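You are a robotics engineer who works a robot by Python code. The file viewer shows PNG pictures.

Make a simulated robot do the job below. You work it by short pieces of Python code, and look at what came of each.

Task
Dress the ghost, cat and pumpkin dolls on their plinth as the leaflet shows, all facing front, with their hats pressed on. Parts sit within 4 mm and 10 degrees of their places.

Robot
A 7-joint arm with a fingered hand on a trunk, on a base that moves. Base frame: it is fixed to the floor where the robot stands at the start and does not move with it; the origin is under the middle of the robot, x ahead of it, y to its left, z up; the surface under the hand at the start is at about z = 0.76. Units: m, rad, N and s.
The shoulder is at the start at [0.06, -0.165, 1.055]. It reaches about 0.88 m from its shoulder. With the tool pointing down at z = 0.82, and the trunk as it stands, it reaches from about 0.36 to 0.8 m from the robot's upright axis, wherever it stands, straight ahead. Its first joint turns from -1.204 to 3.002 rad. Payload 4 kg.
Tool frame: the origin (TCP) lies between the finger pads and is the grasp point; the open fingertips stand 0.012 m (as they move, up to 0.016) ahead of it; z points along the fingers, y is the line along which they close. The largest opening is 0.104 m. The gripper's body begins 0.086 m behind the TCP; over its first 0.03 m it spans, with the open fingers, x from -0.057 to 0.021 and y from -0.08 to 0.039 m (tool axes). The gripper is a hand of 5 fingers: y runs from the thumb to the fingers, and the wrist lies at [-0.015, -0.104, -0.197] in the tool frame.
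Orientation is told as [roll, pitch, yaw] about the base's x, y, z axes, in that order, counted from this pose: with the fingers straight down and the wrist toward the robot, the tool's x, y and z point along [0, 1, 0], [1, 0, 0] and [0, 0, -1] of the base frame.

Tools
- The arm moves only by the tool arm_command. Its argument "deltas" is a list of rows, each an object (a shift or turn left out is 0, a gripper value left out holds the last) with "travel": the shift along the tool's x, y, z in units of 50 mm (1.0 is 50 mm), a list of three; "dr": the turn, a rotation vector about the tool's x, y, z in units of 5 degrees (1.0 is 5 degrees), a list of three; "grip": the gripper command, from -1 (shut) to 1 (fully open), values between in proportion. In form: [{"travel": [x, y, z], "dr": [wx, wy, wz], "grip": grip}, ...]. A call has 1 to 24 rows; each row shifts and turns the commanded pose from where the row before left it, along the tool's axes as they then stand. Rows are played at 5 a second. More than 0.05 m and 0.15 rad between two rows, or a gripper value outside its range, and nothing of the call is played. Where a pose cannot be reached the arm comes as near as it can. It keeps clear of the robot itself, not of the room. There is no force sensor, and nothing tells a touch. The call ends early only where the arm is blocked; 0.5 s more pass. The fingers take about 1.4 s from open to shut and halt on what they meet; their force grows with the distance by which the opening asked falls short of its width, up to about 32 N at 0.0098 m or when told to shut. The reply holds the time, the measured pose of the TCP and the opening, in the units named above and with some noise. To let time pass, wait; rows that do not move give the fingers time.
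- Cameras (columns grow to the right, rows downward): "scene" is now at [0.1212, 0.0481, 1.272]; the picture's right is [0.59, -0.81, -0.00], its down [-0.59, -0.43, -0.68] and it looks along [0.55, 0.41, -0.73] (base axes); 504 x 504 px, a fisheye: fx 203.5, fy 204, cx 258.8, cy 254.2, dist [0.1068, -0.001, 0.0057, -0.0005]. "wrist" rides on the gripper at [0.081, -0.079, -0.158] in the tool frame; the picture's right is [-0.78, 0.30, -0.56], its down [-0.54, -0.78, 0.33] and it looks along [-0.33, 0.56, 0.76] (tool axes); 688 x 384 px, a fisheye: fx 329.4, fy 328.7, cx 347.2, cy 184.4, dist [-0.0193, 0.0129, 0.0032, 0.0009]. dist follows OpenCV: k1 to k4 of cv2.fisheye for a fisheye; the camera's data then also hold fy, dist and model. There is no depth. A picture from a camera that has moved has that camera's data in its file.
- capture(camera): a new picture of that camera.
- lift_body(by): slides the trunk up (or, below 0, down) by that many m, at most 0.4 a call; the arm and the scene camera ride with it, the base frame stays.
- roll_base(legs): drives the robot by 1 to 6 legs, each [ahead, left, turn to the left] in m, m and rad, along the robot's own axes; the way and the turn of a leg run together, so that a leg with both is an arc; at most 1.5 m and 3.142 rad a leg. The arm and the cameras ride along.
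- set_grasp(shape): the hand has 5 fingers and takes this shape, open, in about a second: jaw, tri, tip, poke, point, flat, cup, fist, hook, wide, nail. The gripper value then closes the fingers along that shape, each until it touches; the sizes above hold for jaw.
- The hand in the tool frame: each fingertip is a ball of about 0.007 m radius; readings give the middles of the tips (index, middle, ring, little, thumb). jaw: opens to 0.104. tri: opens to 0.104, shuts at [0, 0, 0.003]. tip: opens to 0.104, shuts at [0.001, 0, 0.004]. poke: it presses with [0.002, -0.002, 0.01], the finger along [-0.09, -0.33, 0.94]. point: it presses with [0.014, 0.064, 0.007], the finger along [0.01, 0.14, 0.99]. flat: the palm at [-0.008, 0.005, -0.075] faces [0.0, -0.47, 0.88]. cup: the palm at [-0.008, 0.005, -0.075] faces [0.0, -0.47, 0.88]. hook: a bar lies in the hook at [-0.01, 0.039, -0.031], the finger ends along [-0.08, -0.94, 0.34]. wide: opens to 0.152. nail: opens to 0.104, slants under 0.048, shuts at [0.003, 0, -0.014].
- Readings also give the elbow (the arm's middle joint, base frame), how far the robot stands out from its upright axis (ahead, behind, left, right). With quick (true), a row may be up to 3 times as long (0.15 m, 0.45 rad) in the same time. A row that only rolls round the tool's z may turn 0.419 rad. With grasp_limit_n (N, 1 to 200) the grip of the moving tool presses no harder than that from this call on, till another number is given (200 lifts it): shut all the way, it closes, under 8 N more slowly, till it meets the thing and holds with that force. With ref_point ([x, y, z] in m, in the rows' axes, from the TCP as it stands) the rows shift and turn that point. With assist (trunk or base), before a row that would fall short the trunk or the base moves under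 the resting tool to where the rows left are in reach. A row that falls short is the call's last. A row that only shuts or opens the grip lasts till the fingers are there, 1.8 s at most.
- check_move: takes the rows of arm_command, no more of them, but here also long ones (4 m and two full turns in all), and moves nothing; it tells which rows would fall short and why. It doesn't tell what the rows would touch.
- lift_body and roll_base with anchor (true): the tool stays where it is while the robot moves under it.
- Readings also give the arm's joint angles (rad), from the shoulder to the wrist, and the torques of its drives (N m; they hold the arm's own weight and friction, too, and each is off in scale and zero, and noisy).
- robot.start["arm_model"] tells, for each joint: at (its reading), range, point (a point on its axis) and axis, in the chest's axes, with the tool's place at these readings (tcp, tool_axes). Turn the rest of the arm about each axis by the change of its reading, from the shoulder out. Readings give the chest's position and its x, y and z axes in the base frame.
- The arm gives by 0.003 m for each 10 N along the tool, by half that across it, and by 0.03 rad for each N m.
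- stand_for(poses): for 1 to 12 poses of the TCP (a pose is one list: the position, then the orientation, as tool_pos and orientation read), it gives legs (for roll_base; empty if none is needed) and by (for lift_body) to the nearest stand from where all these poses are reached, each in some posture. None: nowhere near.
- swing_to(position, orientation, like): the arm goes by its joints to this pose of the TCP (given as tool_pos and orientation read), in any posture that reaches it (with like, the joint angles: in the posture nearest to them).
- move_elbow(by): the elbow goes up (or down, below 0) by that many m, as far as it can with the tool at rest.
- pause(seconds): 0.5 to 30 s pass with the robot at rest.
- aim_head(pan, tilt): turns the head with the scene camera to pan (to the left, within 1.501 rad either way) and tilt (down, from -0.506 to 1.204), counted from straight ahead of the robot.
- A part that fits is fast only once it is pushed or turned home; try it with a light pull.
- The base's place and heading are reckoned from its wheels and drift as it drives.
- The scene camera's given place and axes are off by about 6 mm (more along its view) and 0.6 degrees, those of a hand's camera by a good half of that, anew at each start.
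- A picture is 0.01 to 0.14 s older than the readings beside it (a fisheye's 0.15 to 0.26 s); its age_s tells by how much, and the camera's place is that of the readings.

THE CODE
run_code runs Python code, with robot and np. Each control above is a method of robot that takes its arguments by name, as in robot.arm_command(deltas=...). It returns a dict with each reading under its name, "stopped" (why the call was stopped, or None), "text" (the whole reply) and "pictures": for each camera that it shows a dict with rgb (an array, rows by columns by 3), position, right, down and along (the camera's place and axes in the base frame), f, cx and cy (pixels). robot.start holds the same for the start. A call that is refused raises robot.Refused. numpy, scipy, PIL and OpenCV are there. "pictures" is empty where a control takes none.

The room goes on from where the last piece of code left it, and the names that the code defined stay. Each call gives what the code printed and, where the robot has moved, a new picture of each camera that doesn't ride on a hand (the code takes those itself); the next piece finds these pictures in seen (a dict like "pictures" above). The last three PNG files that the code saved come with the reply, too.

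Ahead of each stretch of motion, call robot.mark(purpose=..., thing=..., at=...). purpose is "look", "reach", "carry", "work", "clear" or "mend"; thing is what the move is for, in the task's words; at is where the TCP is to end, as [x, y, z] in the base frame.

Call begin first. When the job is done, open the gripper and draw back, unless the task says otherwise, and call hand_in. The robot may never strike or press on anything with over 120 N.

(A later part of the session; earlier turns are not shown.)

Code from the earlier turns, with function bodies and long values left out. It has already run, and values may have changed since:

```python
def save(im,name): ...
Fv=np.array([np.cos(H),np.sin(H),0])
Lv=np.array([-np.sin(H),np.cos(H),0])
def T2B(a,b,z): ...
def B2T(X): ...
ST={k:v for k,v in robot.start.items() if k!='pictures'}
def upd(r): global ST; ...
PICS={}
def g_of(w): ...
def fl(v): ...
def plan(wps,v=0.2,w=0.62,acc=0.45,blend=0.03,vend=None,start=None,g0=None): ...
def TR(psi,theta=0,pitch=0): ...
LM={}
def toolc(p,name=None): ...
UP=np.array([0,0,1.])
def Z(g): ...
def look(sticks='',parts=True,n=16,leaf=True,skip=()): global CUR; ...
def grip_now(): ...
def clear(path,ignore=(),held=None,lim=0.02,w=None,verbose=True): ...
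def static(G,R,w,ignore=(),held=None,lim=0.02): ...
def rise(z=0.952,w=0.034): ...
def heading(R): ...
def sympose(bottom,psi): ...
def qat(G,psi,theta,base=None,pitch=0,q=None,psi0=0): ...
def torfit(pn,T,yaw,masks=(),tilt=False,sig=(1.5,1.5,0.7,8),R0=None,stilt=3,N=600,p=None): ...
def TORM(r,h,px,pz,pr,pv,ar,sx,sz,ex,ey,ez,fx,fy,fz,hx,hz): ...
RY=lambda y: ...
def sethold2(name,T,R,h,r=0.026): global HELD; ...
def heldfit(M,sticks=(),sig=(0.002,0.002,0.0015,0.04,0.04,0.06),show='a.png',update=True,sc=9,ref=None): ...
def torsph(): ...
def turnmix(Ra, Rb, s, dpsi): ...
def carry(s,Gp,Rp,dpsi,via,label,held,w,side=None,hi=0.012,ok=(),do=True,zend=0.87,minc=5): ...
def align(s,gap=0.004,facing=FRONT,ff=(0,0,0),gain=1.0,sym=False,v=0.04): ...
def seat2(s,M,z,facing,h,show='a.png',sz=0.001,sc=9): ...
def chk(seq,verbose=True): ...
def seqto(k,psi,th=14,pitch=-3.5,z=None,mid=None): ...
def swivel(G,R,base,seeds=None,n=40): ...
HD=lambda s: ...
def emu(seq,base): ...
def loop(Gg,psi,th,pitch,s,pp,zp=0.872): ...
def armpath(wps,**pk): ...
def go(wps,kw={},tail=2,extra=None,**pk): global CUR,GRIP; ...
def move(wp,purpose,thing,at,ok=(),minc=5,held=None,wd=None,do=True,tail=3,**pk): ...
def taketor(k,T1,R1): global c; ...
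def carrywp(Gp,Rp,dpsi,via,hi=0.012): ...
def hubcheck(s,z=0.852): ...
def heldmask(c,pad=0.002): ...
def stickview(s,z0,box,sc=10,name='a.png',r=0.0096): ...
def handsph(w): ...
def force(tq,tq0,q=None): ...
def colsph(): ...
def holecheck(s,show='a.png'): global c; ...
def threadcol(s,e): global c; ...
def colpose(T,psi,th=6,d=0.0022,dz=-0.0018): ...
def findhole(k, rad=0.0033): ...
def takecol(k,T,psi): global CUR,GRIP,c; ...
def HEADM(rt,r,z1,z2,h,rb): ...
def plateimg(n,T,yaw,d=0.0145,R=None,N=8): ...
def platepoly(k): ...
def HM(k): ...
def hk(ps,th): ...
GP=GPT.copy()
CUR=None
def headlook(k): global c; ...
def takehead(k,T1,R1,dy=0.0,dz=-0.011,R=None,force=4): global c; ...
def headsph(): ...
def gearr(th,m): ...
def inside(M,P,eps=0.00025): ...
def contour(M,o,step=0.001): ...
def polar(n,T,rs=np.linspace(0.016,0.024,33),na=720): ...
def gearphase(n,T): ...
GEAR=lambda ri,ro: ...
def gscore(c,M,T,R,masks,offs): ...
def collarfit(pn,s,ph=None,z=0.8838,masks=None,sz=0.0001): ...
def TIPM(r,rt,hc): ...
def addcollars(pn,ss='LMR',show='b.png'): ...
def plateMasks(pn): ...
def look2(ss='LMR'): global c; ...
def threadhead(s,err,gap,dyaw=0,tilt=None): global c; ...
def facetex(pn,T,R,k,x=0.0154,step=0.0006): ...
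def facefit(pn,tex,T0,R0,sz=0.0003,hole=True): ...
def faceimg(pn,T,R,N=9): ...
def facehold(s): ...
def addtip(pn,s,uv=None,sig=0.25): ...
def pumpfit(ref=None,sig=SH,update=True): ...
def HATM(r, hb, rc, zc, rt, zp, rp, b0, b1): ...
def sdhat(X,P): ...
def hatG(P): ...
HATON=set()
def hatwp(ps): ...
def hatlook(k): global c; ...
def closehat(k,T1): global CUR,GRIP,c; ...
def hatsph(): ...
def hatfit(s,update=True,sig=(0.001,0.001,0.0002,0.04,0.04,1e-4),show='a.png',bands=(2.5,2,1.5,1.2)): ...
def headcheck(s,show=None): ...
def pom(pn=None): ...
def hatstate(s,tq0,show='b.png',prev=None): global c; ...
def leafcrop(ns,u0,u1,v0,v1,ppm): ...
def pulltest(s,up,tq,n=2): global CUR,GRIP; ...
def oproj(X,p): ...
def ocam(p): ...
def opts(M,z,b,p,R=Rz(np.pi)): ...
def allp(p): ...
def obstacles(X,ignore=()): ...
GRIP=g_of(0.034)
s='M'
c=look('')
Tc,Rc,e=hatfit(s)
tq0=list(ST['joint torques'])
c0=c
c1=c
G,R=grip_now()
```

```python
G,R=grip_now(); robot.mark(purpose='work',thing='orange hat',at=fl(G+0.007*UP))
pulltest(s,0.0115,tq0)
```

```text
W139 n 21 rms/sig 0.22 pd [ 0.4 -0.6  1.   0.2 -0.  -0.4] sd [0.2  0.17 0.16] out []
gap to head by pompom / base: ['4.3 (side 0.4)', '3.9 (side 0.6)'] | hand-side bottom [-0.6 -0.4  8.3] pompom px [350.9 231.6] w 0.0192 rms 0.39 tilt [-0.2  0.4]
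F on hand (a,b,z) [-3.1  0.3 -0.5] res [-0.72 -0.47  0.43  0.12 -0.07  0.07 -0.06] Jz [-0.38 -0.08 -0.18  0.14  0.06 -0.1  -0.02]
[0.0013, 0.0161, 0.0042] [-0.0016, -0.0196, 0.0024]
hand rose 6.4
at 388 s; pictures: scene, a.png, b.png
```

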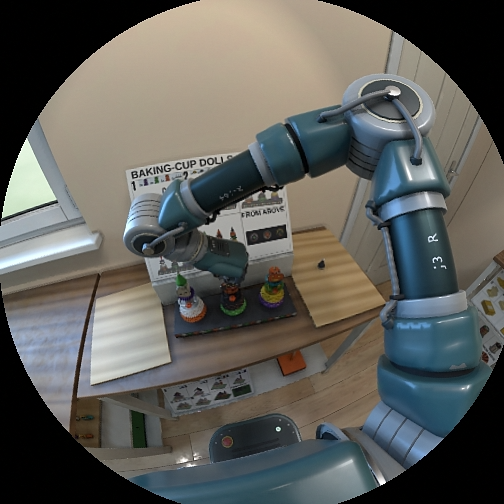

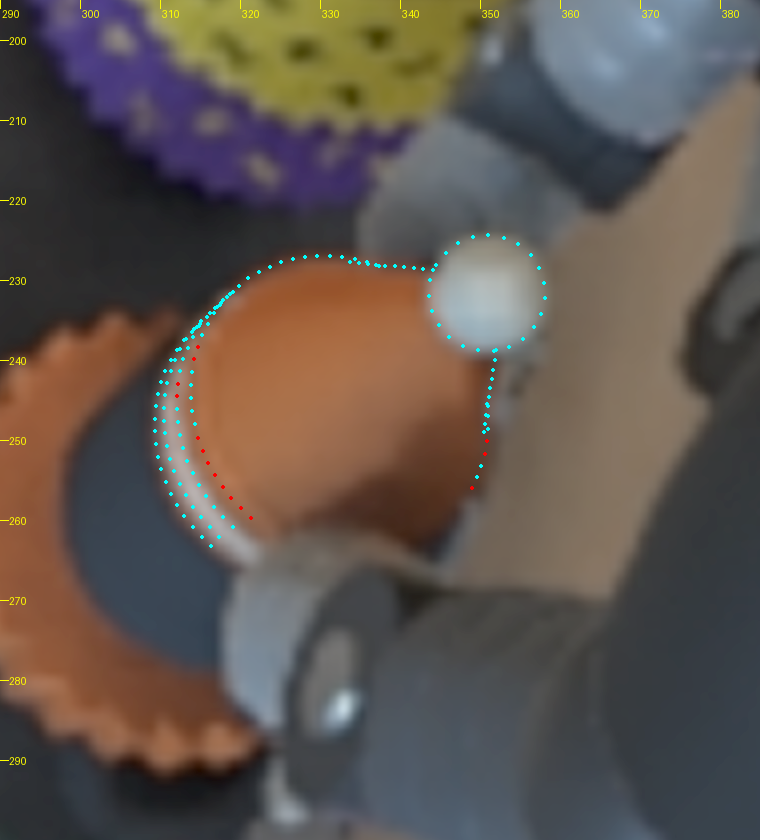

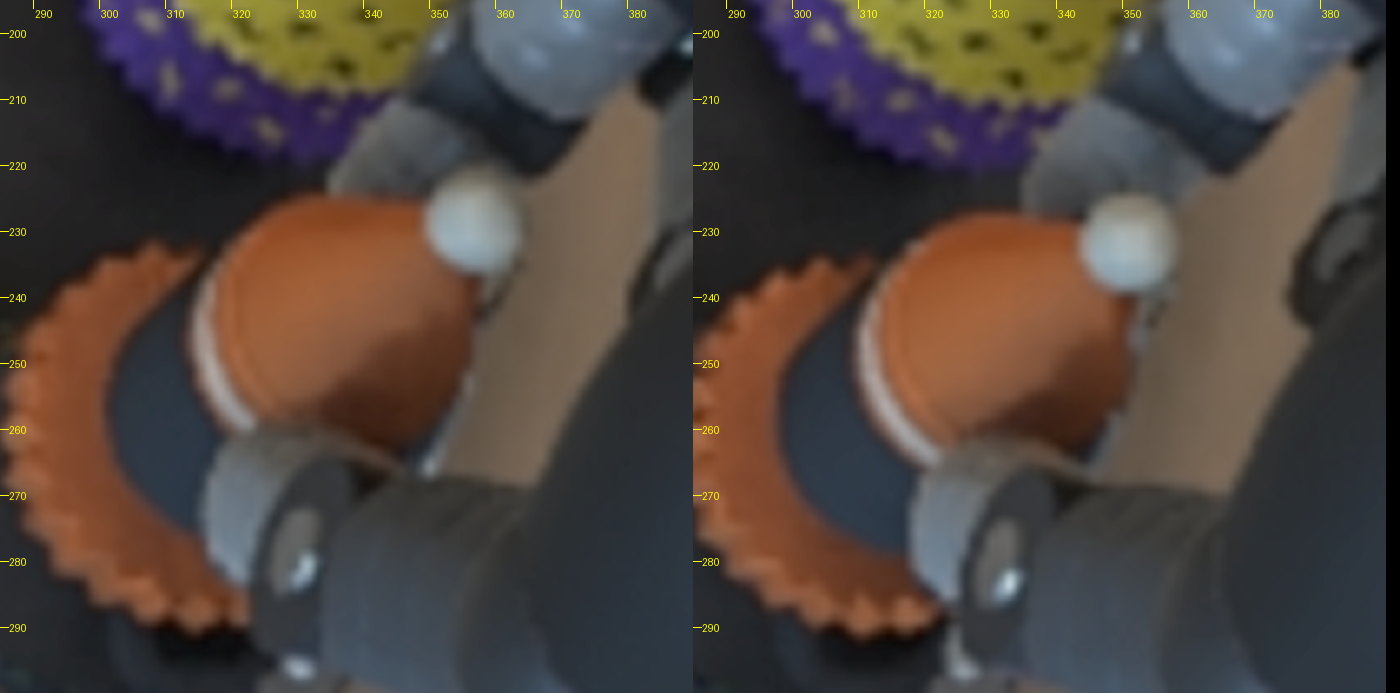

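```python
HELD=None; HATON.add('M')
k='hat_k'; Gg=hatG(LM[k]); G,R0=grip_now()
for psi in (-92,-80,-70,-60):
    R=TR(psi,14); print(psi, static(Gg,R,0.034,lim=0.06))
R=TR(-72,14)
wp=[rise(0.985),(T2B(0.572,0.12,0.985),turnmix(R0,R,0.6,20),None),(T2B(0.62,-0.03,0.92),R,None),(Gg+0.075*UP,R,None),(Gg+0.016*UP,R,None)]
GR=GRIP; GRIP=g_of(0.034)
move(wp,'reach','black hat',Gg,ok=[k,'dollhatM','stickM'],v=0.24,do=False); GRIP=GR
st=toolc(PICS[CUR],CUR); path=plan([(np.array(g)-R_@GP,R_,gr) for g,R_,gr in wp],start=st,blend=0.025,vend=0.25,v=0.24,w=0.72,acc=0.6,g0=g_of(0.034)); clear(path,lim=0.06)
```

```text
-92 {'table': (4, 0.0, 10), 'hat_k': (5, 0.0, 0), 'leaflet': (19, 0.0, 60), 'box': (46, 0.0, 57), 'dollplateR': (53, 0.0, 59), 'dollR7': (55, 0.0, 59), 'stickR': (59, 0.0, 59)}
-80 {'table': (4, 0.0, 10), 'hat_k': (5, 0.0, 0), 'leaflet': (24, 0.0, 60), 'dollplateR': (57, 0.0, 59), 'box': (59, 0.0, 57)}
-70 {'table': (4, 0.0, 10), 'hat_k': (5, 0.0, 0), 'leaflet': (34, 0.0, 60)}
-60 {'table': (4, 0.0, 10), 'hat_k': (5, 0.0, 0), 'leaflet': (47, 0.0, 60)}
clearance mm,row,sphere: {'dollhatM': (5, 0.0, 10), 'hat_k': (9, 15.0, 0), 'dollplateM': (11, 0.0, 10), 'dollM7': (12, 0.0, 10), 'stickM': (13, 0.0, 10)}
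arm {} q end [ 1.39  1.18 -1.57  1.92 -2.37  1.54 -1.01] 0.0
15 rows; every row is in reach
clearance mm,row,sphere: {'dollhatM': (8, 0.0, 10), 'hat_k': (9, 14.0, 0), 'stickM': (18, 0.0, 10), 'table': (20, 14.0, 10), 'dollplateM': (21, 0.0, 10), 'dollM7': (23, 0.0, 10), 'leaflet': (39, 14.0, 60), 'stickR': (50, 4.3, 10), 'dollM6': (51, 0.0, 10), 'dollplateR': (55, 4.7, 10), 'dollM4': (60, 0.0, 10)}
at 388 s; pictures: scene
```

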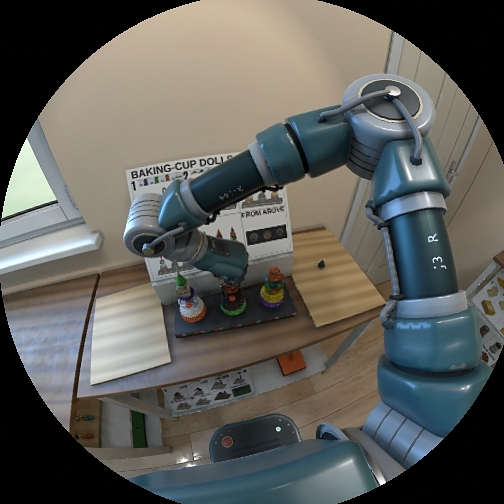

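```python
robot.mark(purpose='clear',thing='orange hat',at=fl(np.r_[G[:2],0.985]))
r=upd(robot.arm_command(deltas=[Z(g_of(0.034))],grasp_limit_n=4)); GRIP=g_of(0.034); print(ST['width'])
move(wp,'reach','black hat',Gg,ok=[k,'dollhatM','stickM'],v=0.24)
T1=hatlook(k)
```

```text
0.0347
clearance mm,row,sphere: {'dollhatM': (5, 0.0, 10), 'hat_k': (9, 15.0, 0), 'dollplateM': (11, 0.0, 10), 'dollM7': (12, 0.0, 10), 'stickM': (13, 0.0, 10)}
arm {} q end [ 1.39  1.19 -1.57  1.92 -2.37  1.54 -1.01] 0.0
15 rows; every row is in reach
rows [18] G at [ 0.6642 -0.0288  0.7911] err mm [ 1.2  3.  -3.4] w 0.0347 q [ 1.85  1.13 -2.13  1.94 -2.26  1.4  -0.86] elbow [ 0.34 -0.14  1.09]
W140 no features
W140 no features
W140 n 1 rms/sig 0.31 pd [ 0.  -1.3  0.7 -0.6 -0.  -0. ] sd [0.27 0.45 0.71] out []
top [ 0.663  -0.0316  0.806 ] tilt(a,b) [0. 0.] facing 346.7 rms 0.41 | top-ref [-0.   0.2  0.1] bottom-ref [ -0.    0.2 -36.8]
[ -1.3   1.  -13.3]
at 393 s; pictures: scene, a.png, b.png
```

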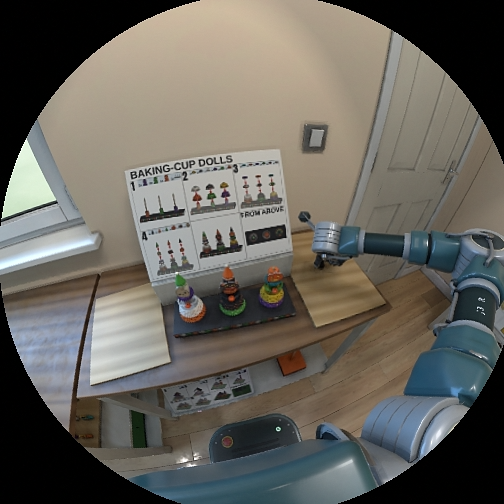

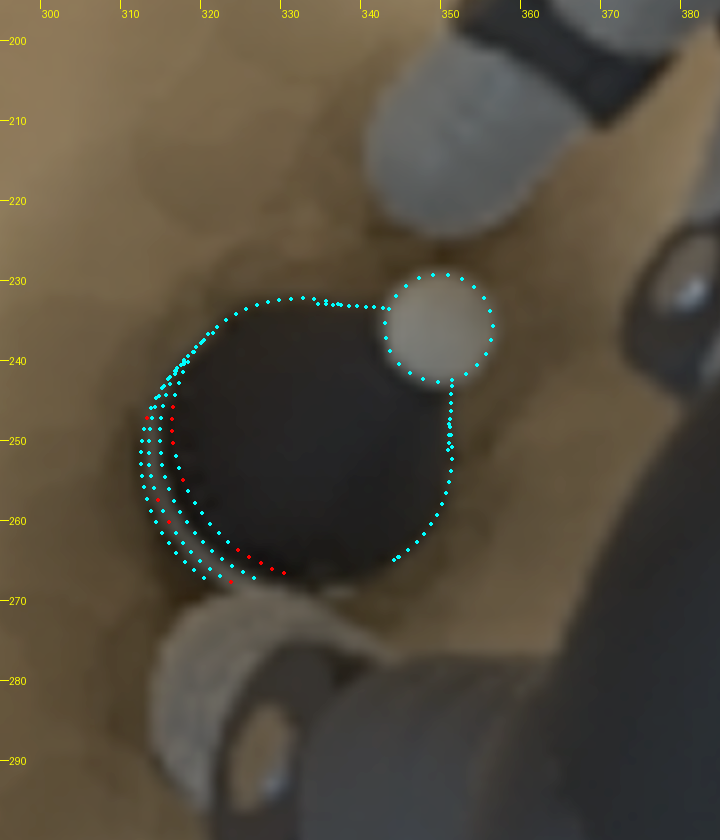

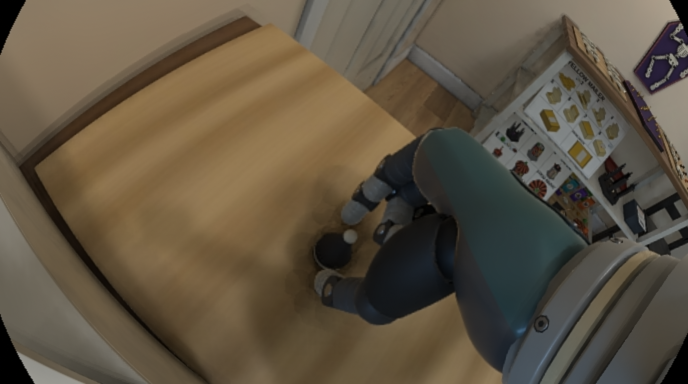

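```python
yh=R[:,1].copy(); yh[2]=0
Gg=hatG(T1)-0.0003*UP+0.0008*yh
robot.mark(purpose='reach',thing='black hat',at=fl(Gg))
go([(Gg+0.009*UP,R,g_of(0.032)),(Gg,R,None)],v=0.035,blend=0.002)
T1=hatlook(k)
```

```text
rows [5] G at [ 0.6627 -0.0314  0.7786] err mm [-0.5  0.9  0.3] w 0.0347 q [ 1.82  1.13 -2.14  1.93 -2.29  1.38 -0.84] elbow [ 0.34 -0.14  1.08]
W141 no features
W141 no features
W141 n 1 rms/sig 0.17 pd [ 0.3 -0.8  0.5 -0.3 -0.1  0. ] sd [0.25 0.46 0.7 ] out []
top [ 0.663  -0.0315  0.8061] tilt(a,b) [ 0. -0.] facing 346.7 rms 0.41 | top-ref [-0.   0.3  0.2] bottom-ref [ -0.    0.3 -36.7]
[ 0.4 -0.7 -0.4]
at 394 s; pictures: scene, a.png, b.png
```

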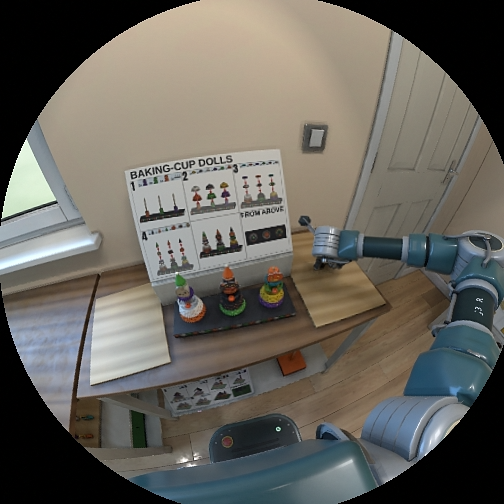

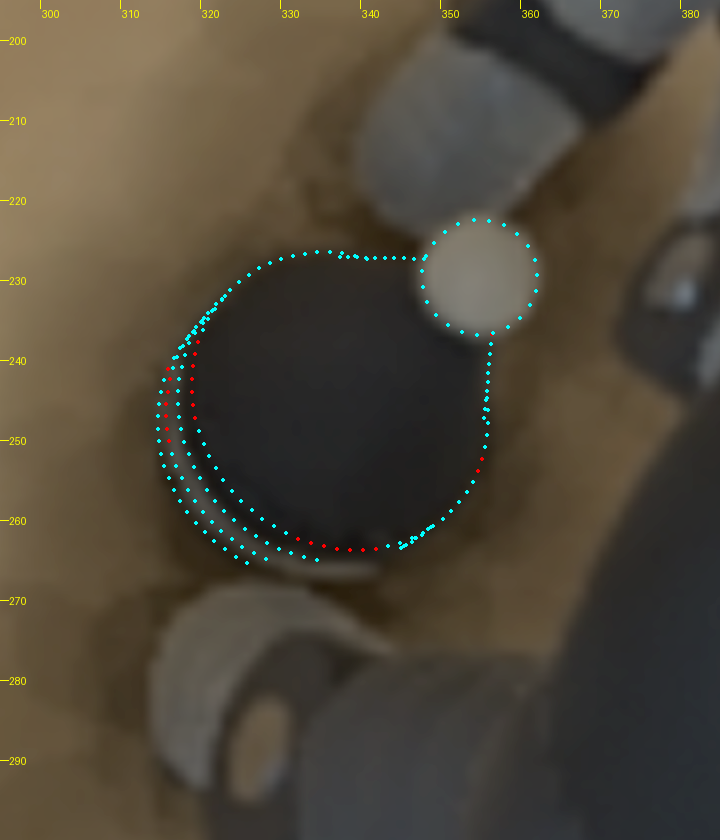

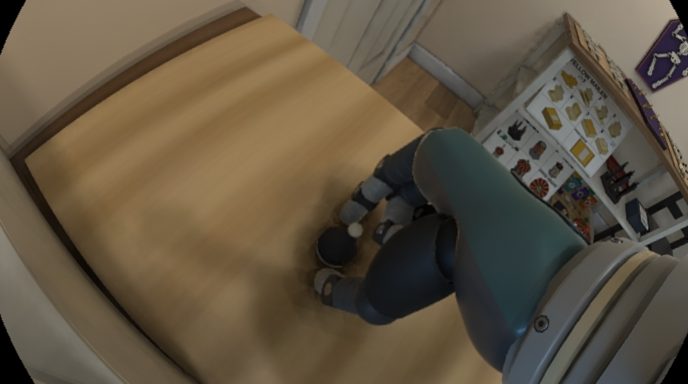

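```python
closehat(k,T1)
s='R'
Gp,Rp=sympose(LM['tip'+s]+0.0078*UP,-92); G,R=grip_now(); print(B2T(Gp),heading(Rp),heading(R))
dp=heading(Rp)-heading(R)
via=[(G+0.06*UP,0),(T2B(0.605,-0.005,0.93),0.25),(T2B(0.572,0.08,0.962),0.7),(Gp+0.018*UP-0.035*Lv,0.98)]
wp=carrywp(Gp,Rp,dp,via,0.009)
move(wp,'carry','black hat',Gp,held=hatsph(),wd=0.024,ok=['stick'+s,'dollplate'+s],v=0.24,acc=0.4,blend=0.02,do=False)
st=toolc(PICS[CUR],CUR); path=plan([(np.array(g)-R_@GP,R_,gr) for g,R_,gr in wp],start=st,blend=0.02,vend=0.25,v=0.24,w=0.72,acc=0.4); clear(path,held=hatsph(),w=0.024,lim=0.06)
```

```text
W142 no features
W142 no features
top [ 0.6632 -0.0299  0.8063] tilt(a,b) [0.2 0.6] facing 346.7 rms 0.35 | top-ref [0.2 1.6 0.2] bottom-ref [  0.    1.2 -36.7]
[ 0.8 -1.2 -0. ] 0.0186 [0.0011, 0.0161, 0.0046] [0.0, -0.0192, 0.0025]
[0.5665 0.1801 0.9414] -91.99801584783536 -72.09403173888332
clearance mm,row,sphere: {'table': (1, 0.0, 69), 'stickR': (3, 12.0, 69), 'dollplateR': (13, 12.0, 69), 'dollR7': (17, 12.0, 69)}
arm {} q end [ 2.22  0.56 -2.02  2.12 -1.45  1.85 -0.09] 0.0
12 rows; every row is in reach
clearance mm,row,sphere: {'stickR': (3, 11.0, 69), 'table': (10, 0.0, 69), 'dollplateR': (13, 11.0, 69), 'dollR7': (17, 11.0, 69), 'leaflet': (37, 0.0, 60), 'dollR6': (47, 11.0, 69), 'dollR4': (55, 11.0, 69)}
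at 396 s; pictures: scene, a.png
```

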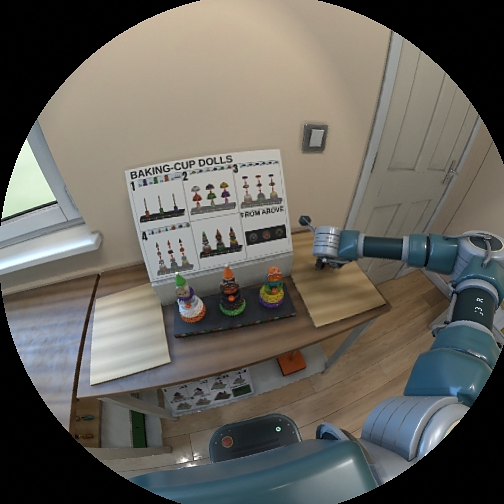

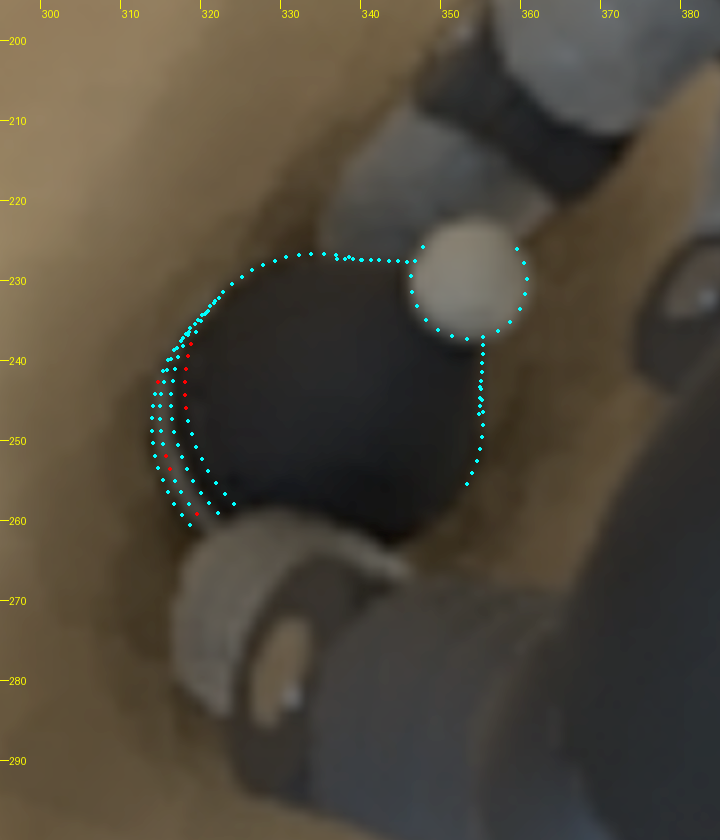

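```python
print(CUR,HELD['name'],s,ST['width'],B2T(grip_now()[0]))
assert HELD['name']=='hat_k' and s=='R' and grip_now()[0][2]<0.79
move(wp,'carry','black hat',Gp-0.015*UP,held=hatsph(),wd=0.024,ok=['stick'+s,'dollplate'+s],v=0.24,acc=0.4,blend=0.02)
c=look(''); Tc,Rc,e=hatfit(s); print('e',np.round(e*1e3,1)); headcheck(s,show='b.png'); save(c['rgb'],'c.png')
```

```text
W142 hat_k R 0.0186 [ 0.6626 -0.0317  0.7789]
clearance mm,row,sphere: {'table': (1, 0.0, 69), 'stickR': (3, 12.0, 69), 'dollplateR': (13, 12.0, 69), 'dollR7': (17, 12.0, 69)}
arm {} q end [ 2.22  0.56 -2.02  2.12 -1.45  1.85 -0.09] 0.0
12 rows; every row is in reach
rows [15] G at [0.5683 0.1787 0.9406] err mm [ 1.7 -1.4 -0.8] w 0.0181 q [ 2.26  0.56 -2.06  2.14 -1.44  1.81 -0.09] elbow [ 0.42 -0.01  1.24]
W143 n 18 rms/sig 0.30 pd [-0.8 -1.   0.7 -0.7  0.4 -0.3] sd [0.2  0.21 0.17] out []
top [0.5686 0.1788 0.9687] tilt(a,b) [-0.3 -0.8] facing 327.4 rms 0.47 | top-ref [ 1.1 -2.4 44.6] bottom-ref [ 1.3 -1.9  7.7]
  slip [ 0.4 -0.2 -0. ] rot [ 0.8 -0.4  0. ] 0.0181
e [ 1.3 -1.9  7.7]
head off [ 0.5 -1.1  0. ] 0.26
at 399 s; pictures: scene, a.png, b.png, c.png
```

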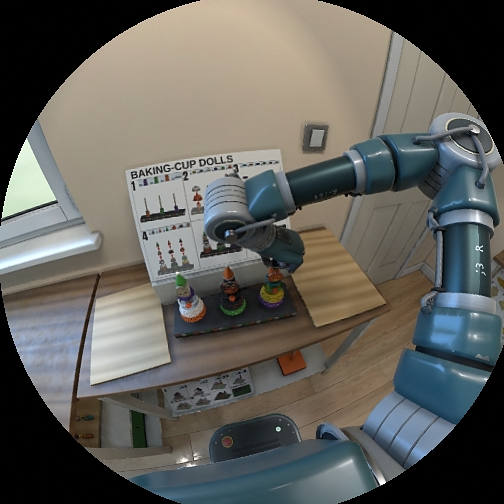

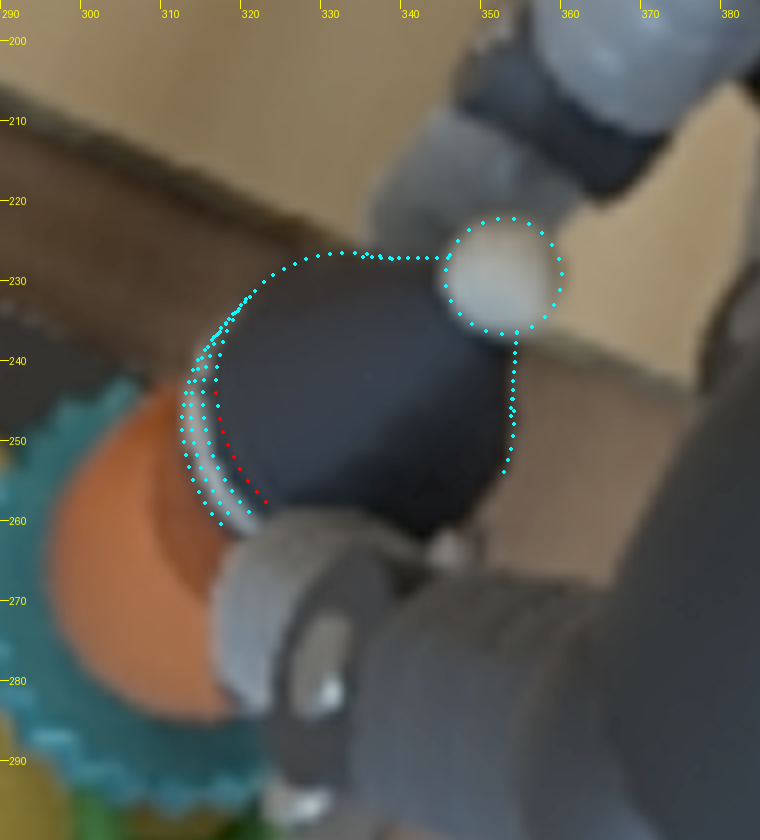

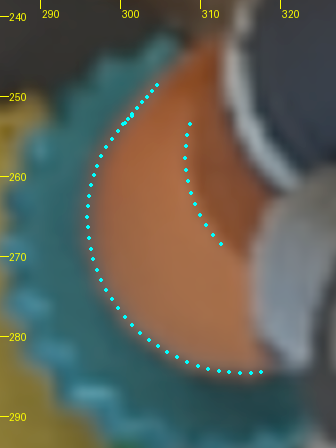

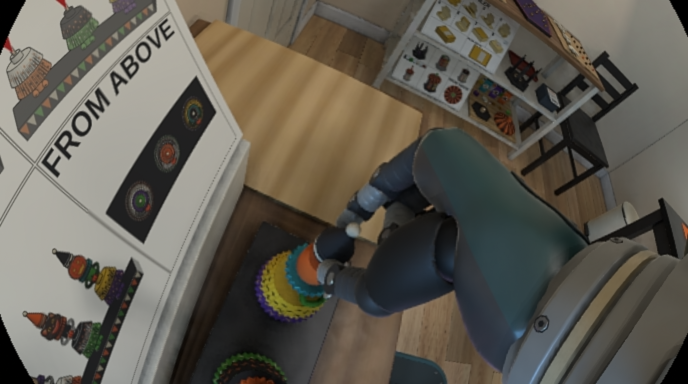

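```python
G,R=grip_now()
go([(G-0.0008*Fv+0.0010*Lv-0.0035*UP,R,-1)],v=0.03,acc=0.1,vend=0.15,blend=0.001,tail=3)
c=look(''); Tc,Rc,e=hatfit(s); print('e',np.round(e*1e3,1)); headcheck(s,show='b.png'); tq0=list(ST['joint torques']); c0=c
```

```text
rows [5] G at [0.5672 0.1808 0.9374] err mm [ 0.8  2.  -0.4] w 0.0181 q [ 2.25  0.55 -2.07  2.14 -1.44  1.81 -0.08] elbow [ 0.41 -0.    1.24]
W144 n 18 rms/sig 0.33 pd [ 0.2 -1.8  0.2 -0.9  0.3 -0.5] sd [0.2  0.2  0.16] out []
top [0.5683 0.1798 0.9651] tilt(a,b) [-0.1 -1.4] facing 326.9 rms 0.46 | top-ref [ 0.9 -1.4 41. ] bottom-ref [ 0.9 -0.6  4.1]
  slip [ 0.1 -0.1 -0. ] rot [0.5 0.2 0. ] 0.0181
e [ 0.9 -0.6  4.1]
head off [ 0.7 -1.1  0. ] 0.29
at 400 s; pictures: scene, a.png, b.png
```

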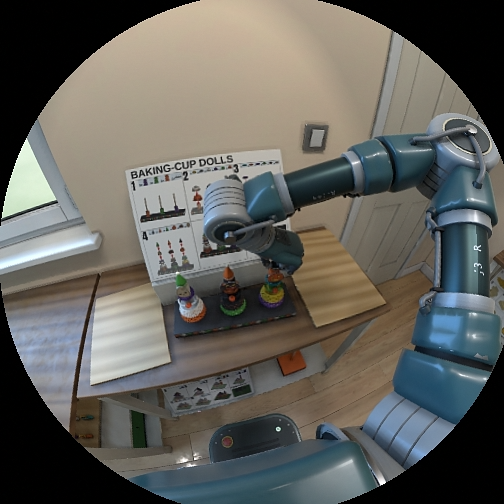

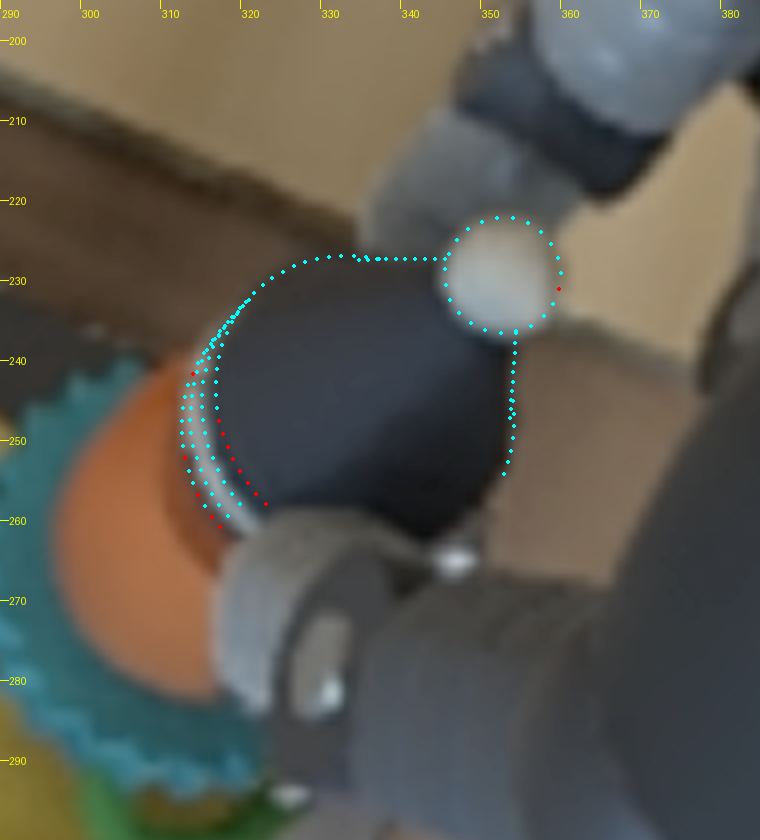

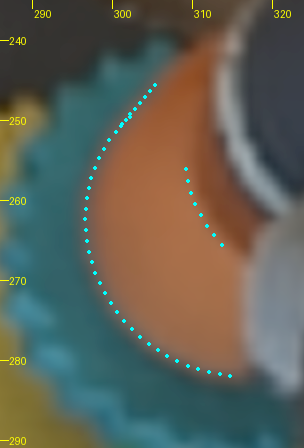

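```python
G,R=grip_now()
go([(G-0.0004*Fv-0.001*UP,R,-1),(G-0.0004*Fv-0.0095*UP,R,-1)],v=0.015,acc=0.1,vend=0.15,blend=0.001,tail=3)
hatstate(s,tq0,prev=c0); c1=c
```

```text
rows [7] G at [0.5659 0.1806 0.9288] err mm [-0.6  1.7  0.6] w 0.0193 q [ 2.24  0.55 -2.08  2.15 -1.45  1.8  -0.06] elbow [ 0.42 -0.01  1.23]
W145 n 16 rms/sig 0.28 pd [ 0.2 -1.6  0.4 -0.9 -0.1 -0.5] sd [0.21 0.2  0.17] out []
gap to head by pompom / base: ['11.3 (side 0.7)', '7.9 (side 0.2)'] | hand-side bottom [-0.3 -0.6  6.9] pompom px [355.6 229.9] w 0.0193 rms 0.47 tilt [-2.4 -2.5]
F on hand (a,b,z) [0.6 1.8 1.1] res [ 0.37 -0.13 -0.27  0.13 -0.01 -0.01 -0.03] Jz [-0.38 -0.01 -0.22  0.12  0.08 -0.09 -0.02]
[0.0004, 0.0151, 0.004] [0.001, -0.0182, 0.0037]
at 402 s; pictures: scene, a.png, b.png
```

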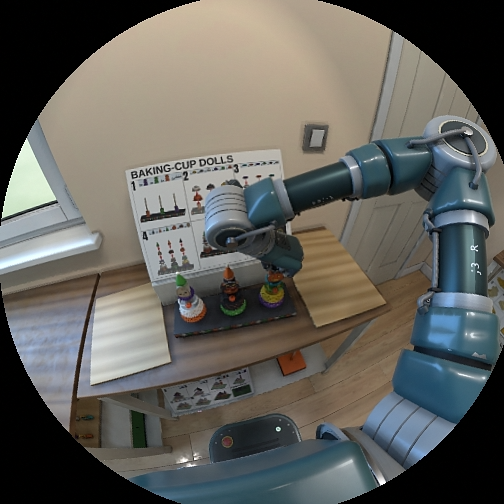

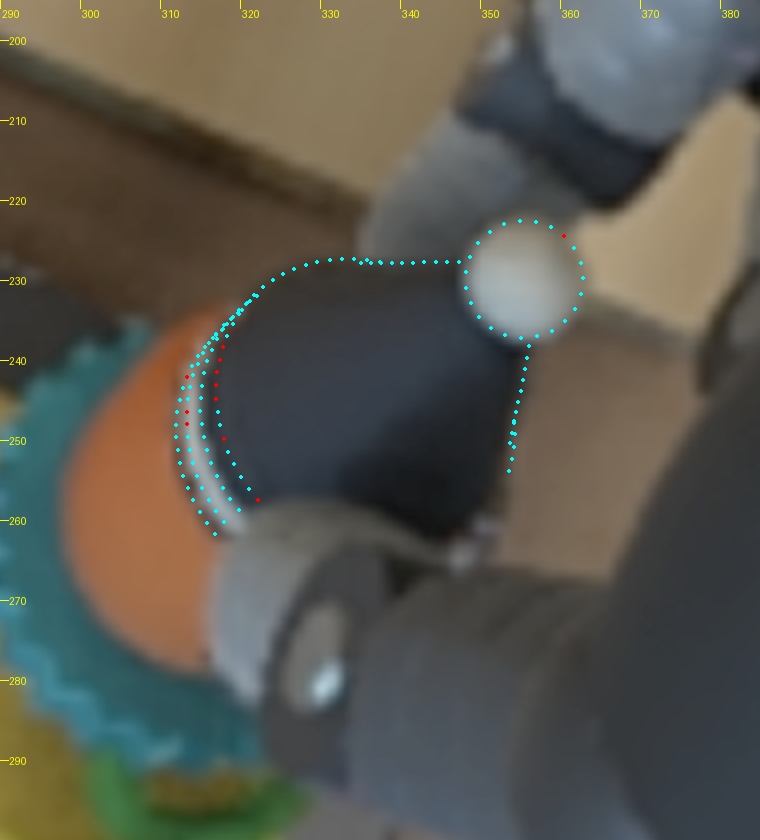

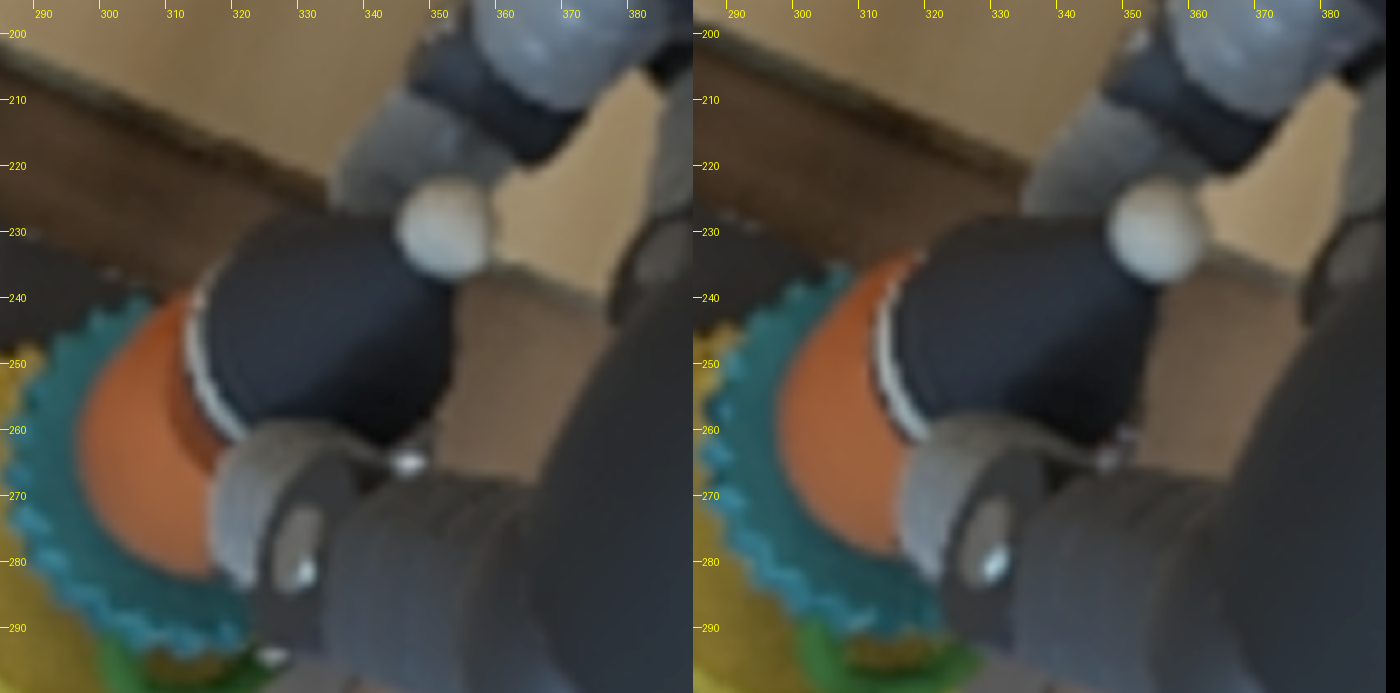

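```python
G,R=grip_now()
go([(G+0.0008*Fv+0.0006*Lv-0.0018*UP,R,-1)],v=0.012,acc=0.1,vend=0.15,blend=0.001,tail=3)
hatstate(s,tq0,prev=c1); c1=c; headcheck(s)
```

```text
rows [5] G at [0.5684 0.1802 0.9273] err mm [ 2.   0.7 -0.1] w 0.017 q [ 2.23  0.55 -2.08  2.14 -1.46  1.79 -0.06] elbow [ 0.42 -0.01  1.23]
W146 n 16 rms/sig 0.30 pd [-1.2 -1.7  0.7 -0.7  0.6 -0.7] sd [0.2  0.2  0.17] out []
gap to head by pompom / base: ['7.5 (side 0.7)', '6.6 (side 0.5)'] | hand-side bottom [ 0.8 -0.7  5.8] pompom px [353.6 230.5] w 0.017 rms 0.41 tilt [-0.  -0.7]
F on hand (a,b,z) [-0.4  0.2  1.7] res [ 0.45 -0.91 -0.48  0.43 -0.   -0.01  0.09] Jz [-0.38 -0.02 -0.22  0.12  0.08 -0.09 -0.02]
[0.0004, 0.0151, 0.004] [0.0001, -0.0178, 0.0033]
head off [ 0.7 -1.   0. ] 0.1
at 403 s; pictures: scene, a.png, b.png
```

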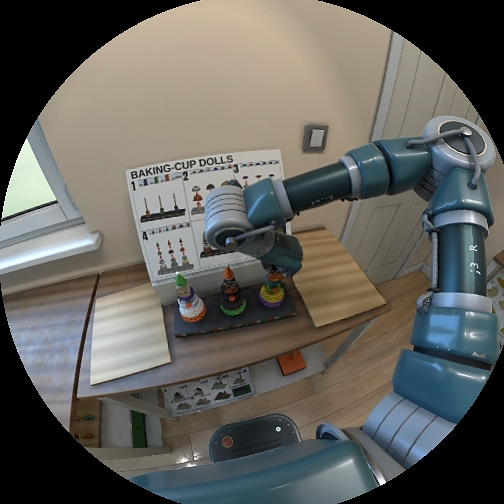

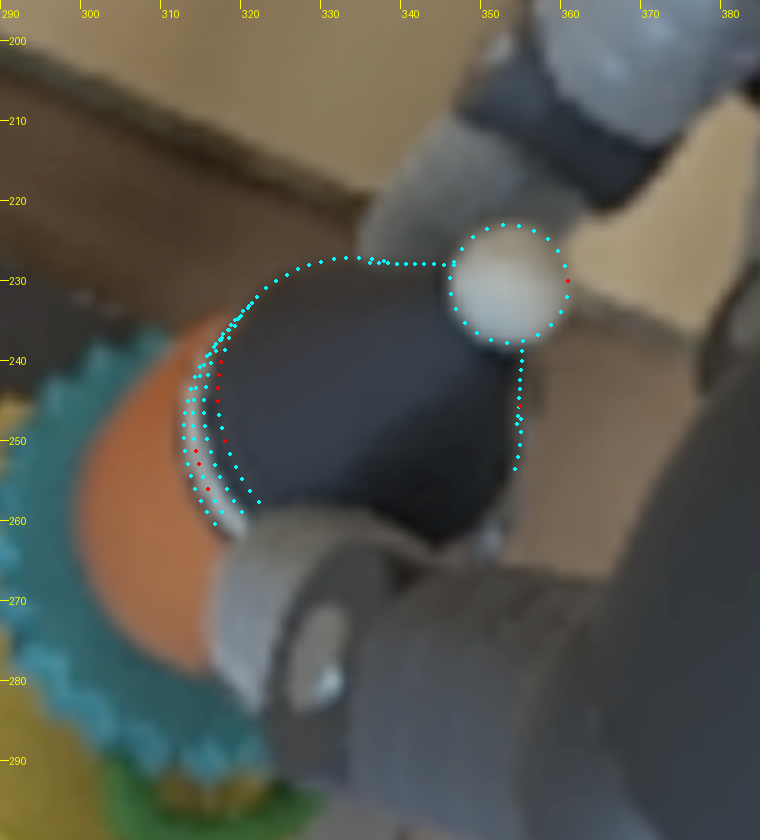

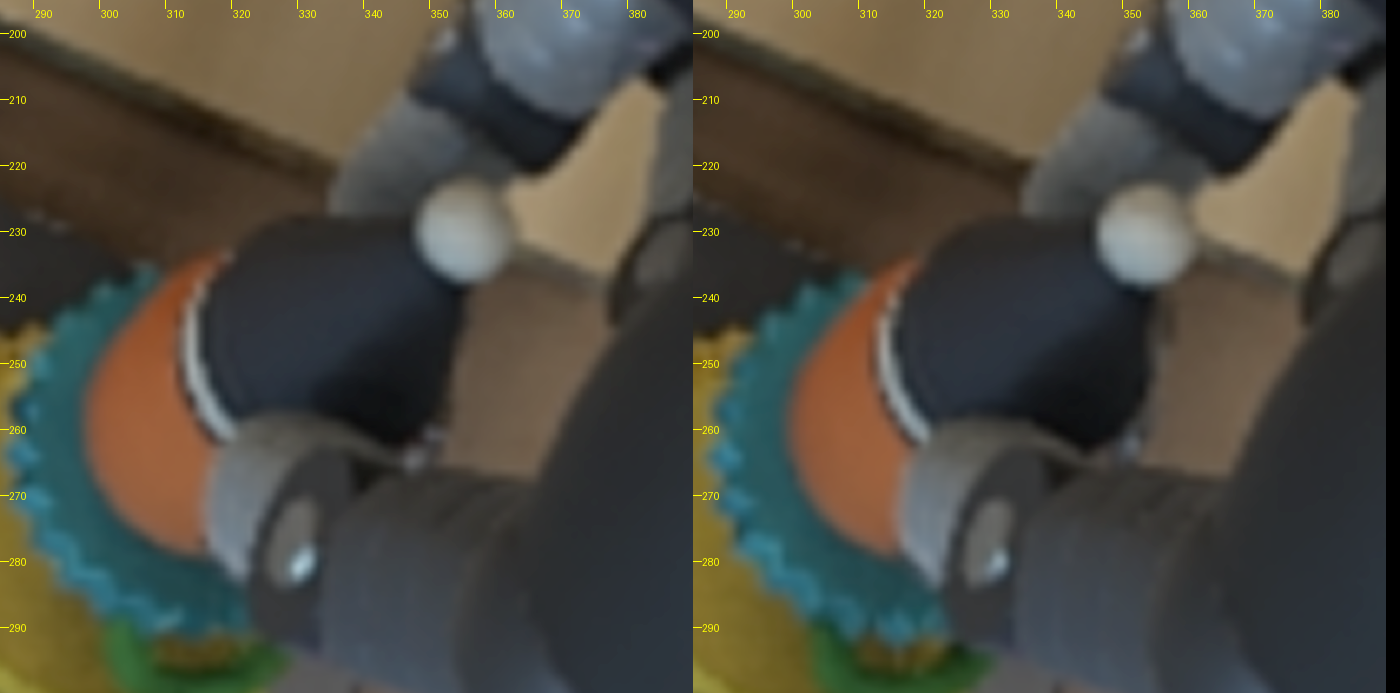

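```python
G,R=grip_now(); tq1=list(ST['joint torques'])
robot.mark(purpose='work',thing='black hat',at=fl(G-0.003*UP))
go([(G-0.0088*UP,R,-1)],kw={'grasp_limit_n':12},v=0.012,acc=0.1,vend=0.15,blend=0.001,tail=3)
hatstate(s,tq0,prev=c1); c2=c; print(B2T(grip_now()[0]-G)*1e3); headcheck(s)
```

```text
rows [7] G at [0.5658 0.1798 0.9236] err mm [-0.9  1.   4.3] w 0.0171 q [ 2.22  0.55 -2.08  2.14 -1.47  1.79 -0.05] elbow [ 0.42 -0.    1.23]
W147 n 16 rms/sig 0.31 pd [ 0.8 -0.   0.4 -0.1 -0.1  0.1] sd [0.2  0.19 0.16] out []
gap to head by pompom / base: ['4.6 (side 0.3)', '4.4 (side 0.2)'] | hand-side bottom [0.7 0.1 1.7] pompom px [354.9 228.8] w 0.0171 rms 0.38 tilt [ 0.2 -0. ]
F on hand (a,b,z) [-1.6  1.  13.4] res [ 1.3  -0.11 -0.88  0.37  0.04 -0.08  0.11] Jz [-0.38 -0.01 -0.22  0.12  0.08 -0.09 -0.02]
[0.0009, 0.0143, 0.0036] [0.0006, -0.0176, 0.0025]
[-0.0928  0.771  -4.0472]
head off [ 0.7 -1.   0. ] 0.11
at 405 s; pictures: scene, a.png, b.png
```

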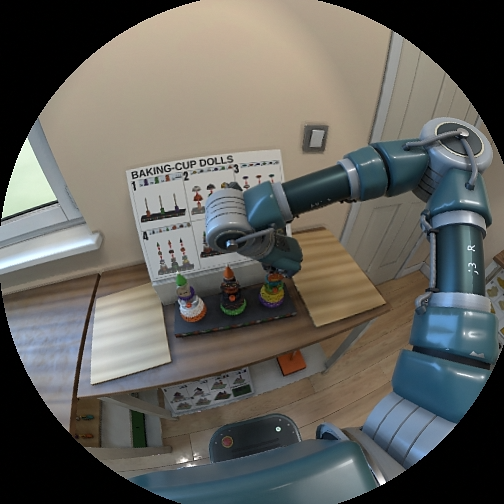

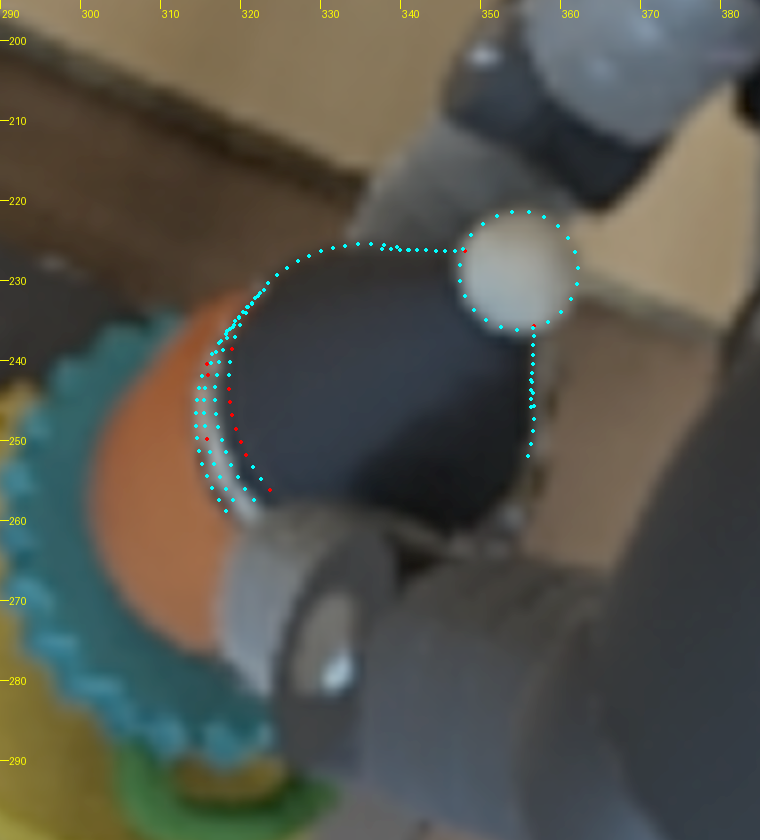

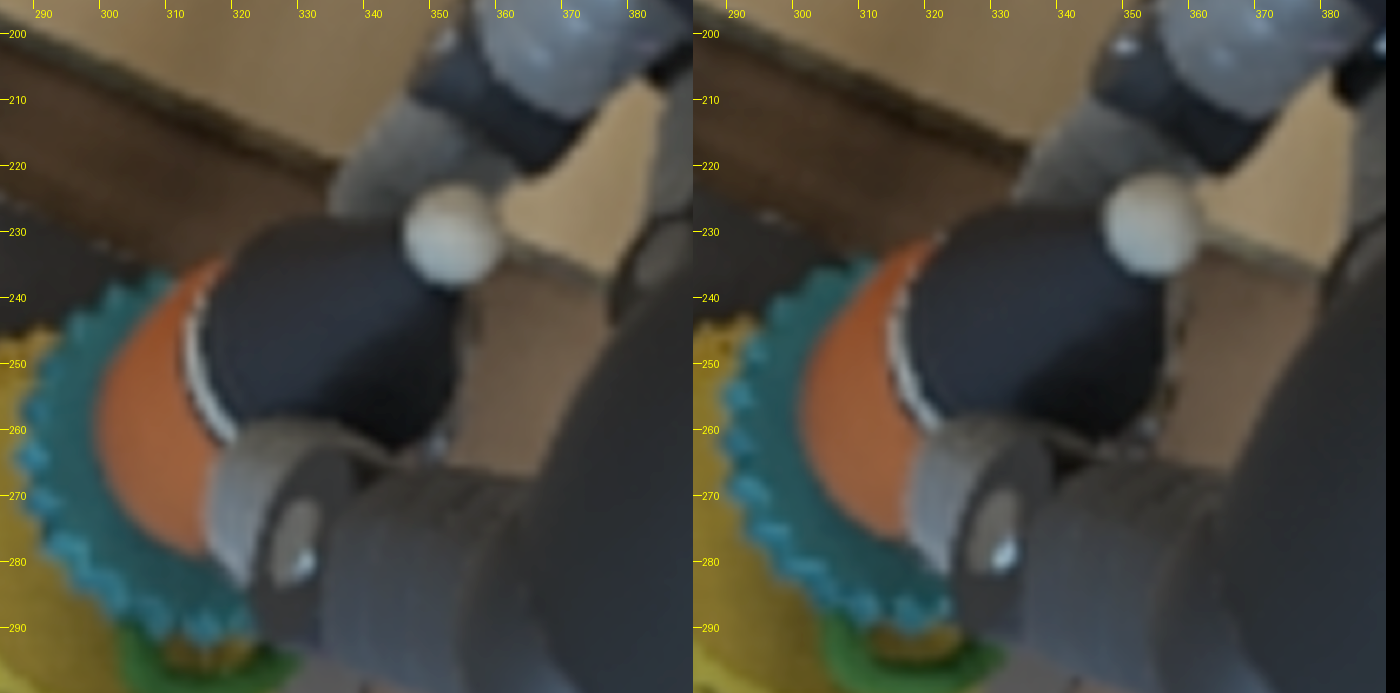

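```python
G,R=grip_now(); robot.mark(purpose='work',thing='black hat',at=fl(G+0.007*UP))
pulltest(s,0.0118,tq0)
```

```text
W148 n 16 rms/sig 0.34 pd [ 1.7 -0.2 -0.8 -0.1 -0.1  0.3] sd [0.21 0.2  0.17] out []
gap to head by pompom / base: ['4.4 (side 0.3)', '4.8 (side 0.1)'] | hand-side bottom [1.9 0.1 7.1] pompom px [353.4 233.3] w 0.0157 rms 0.40 tilt [0.9 0.7]
F on hand (a,b,z) [ 1.8  2.2 -2.5] res [ 0.32 -0.1  -0.19  0.7  -0.   -0.03  0.11] Jz [-0.38 -0.02 -0.22  0.12  0.08 -0.09 -0.02]
[0.0004, 0.015, 0.0047] [-0.0007, -0.0183, 0.0029]
hand rose 5.4
at 406 s; pictures: scene, a.png, b.png
```

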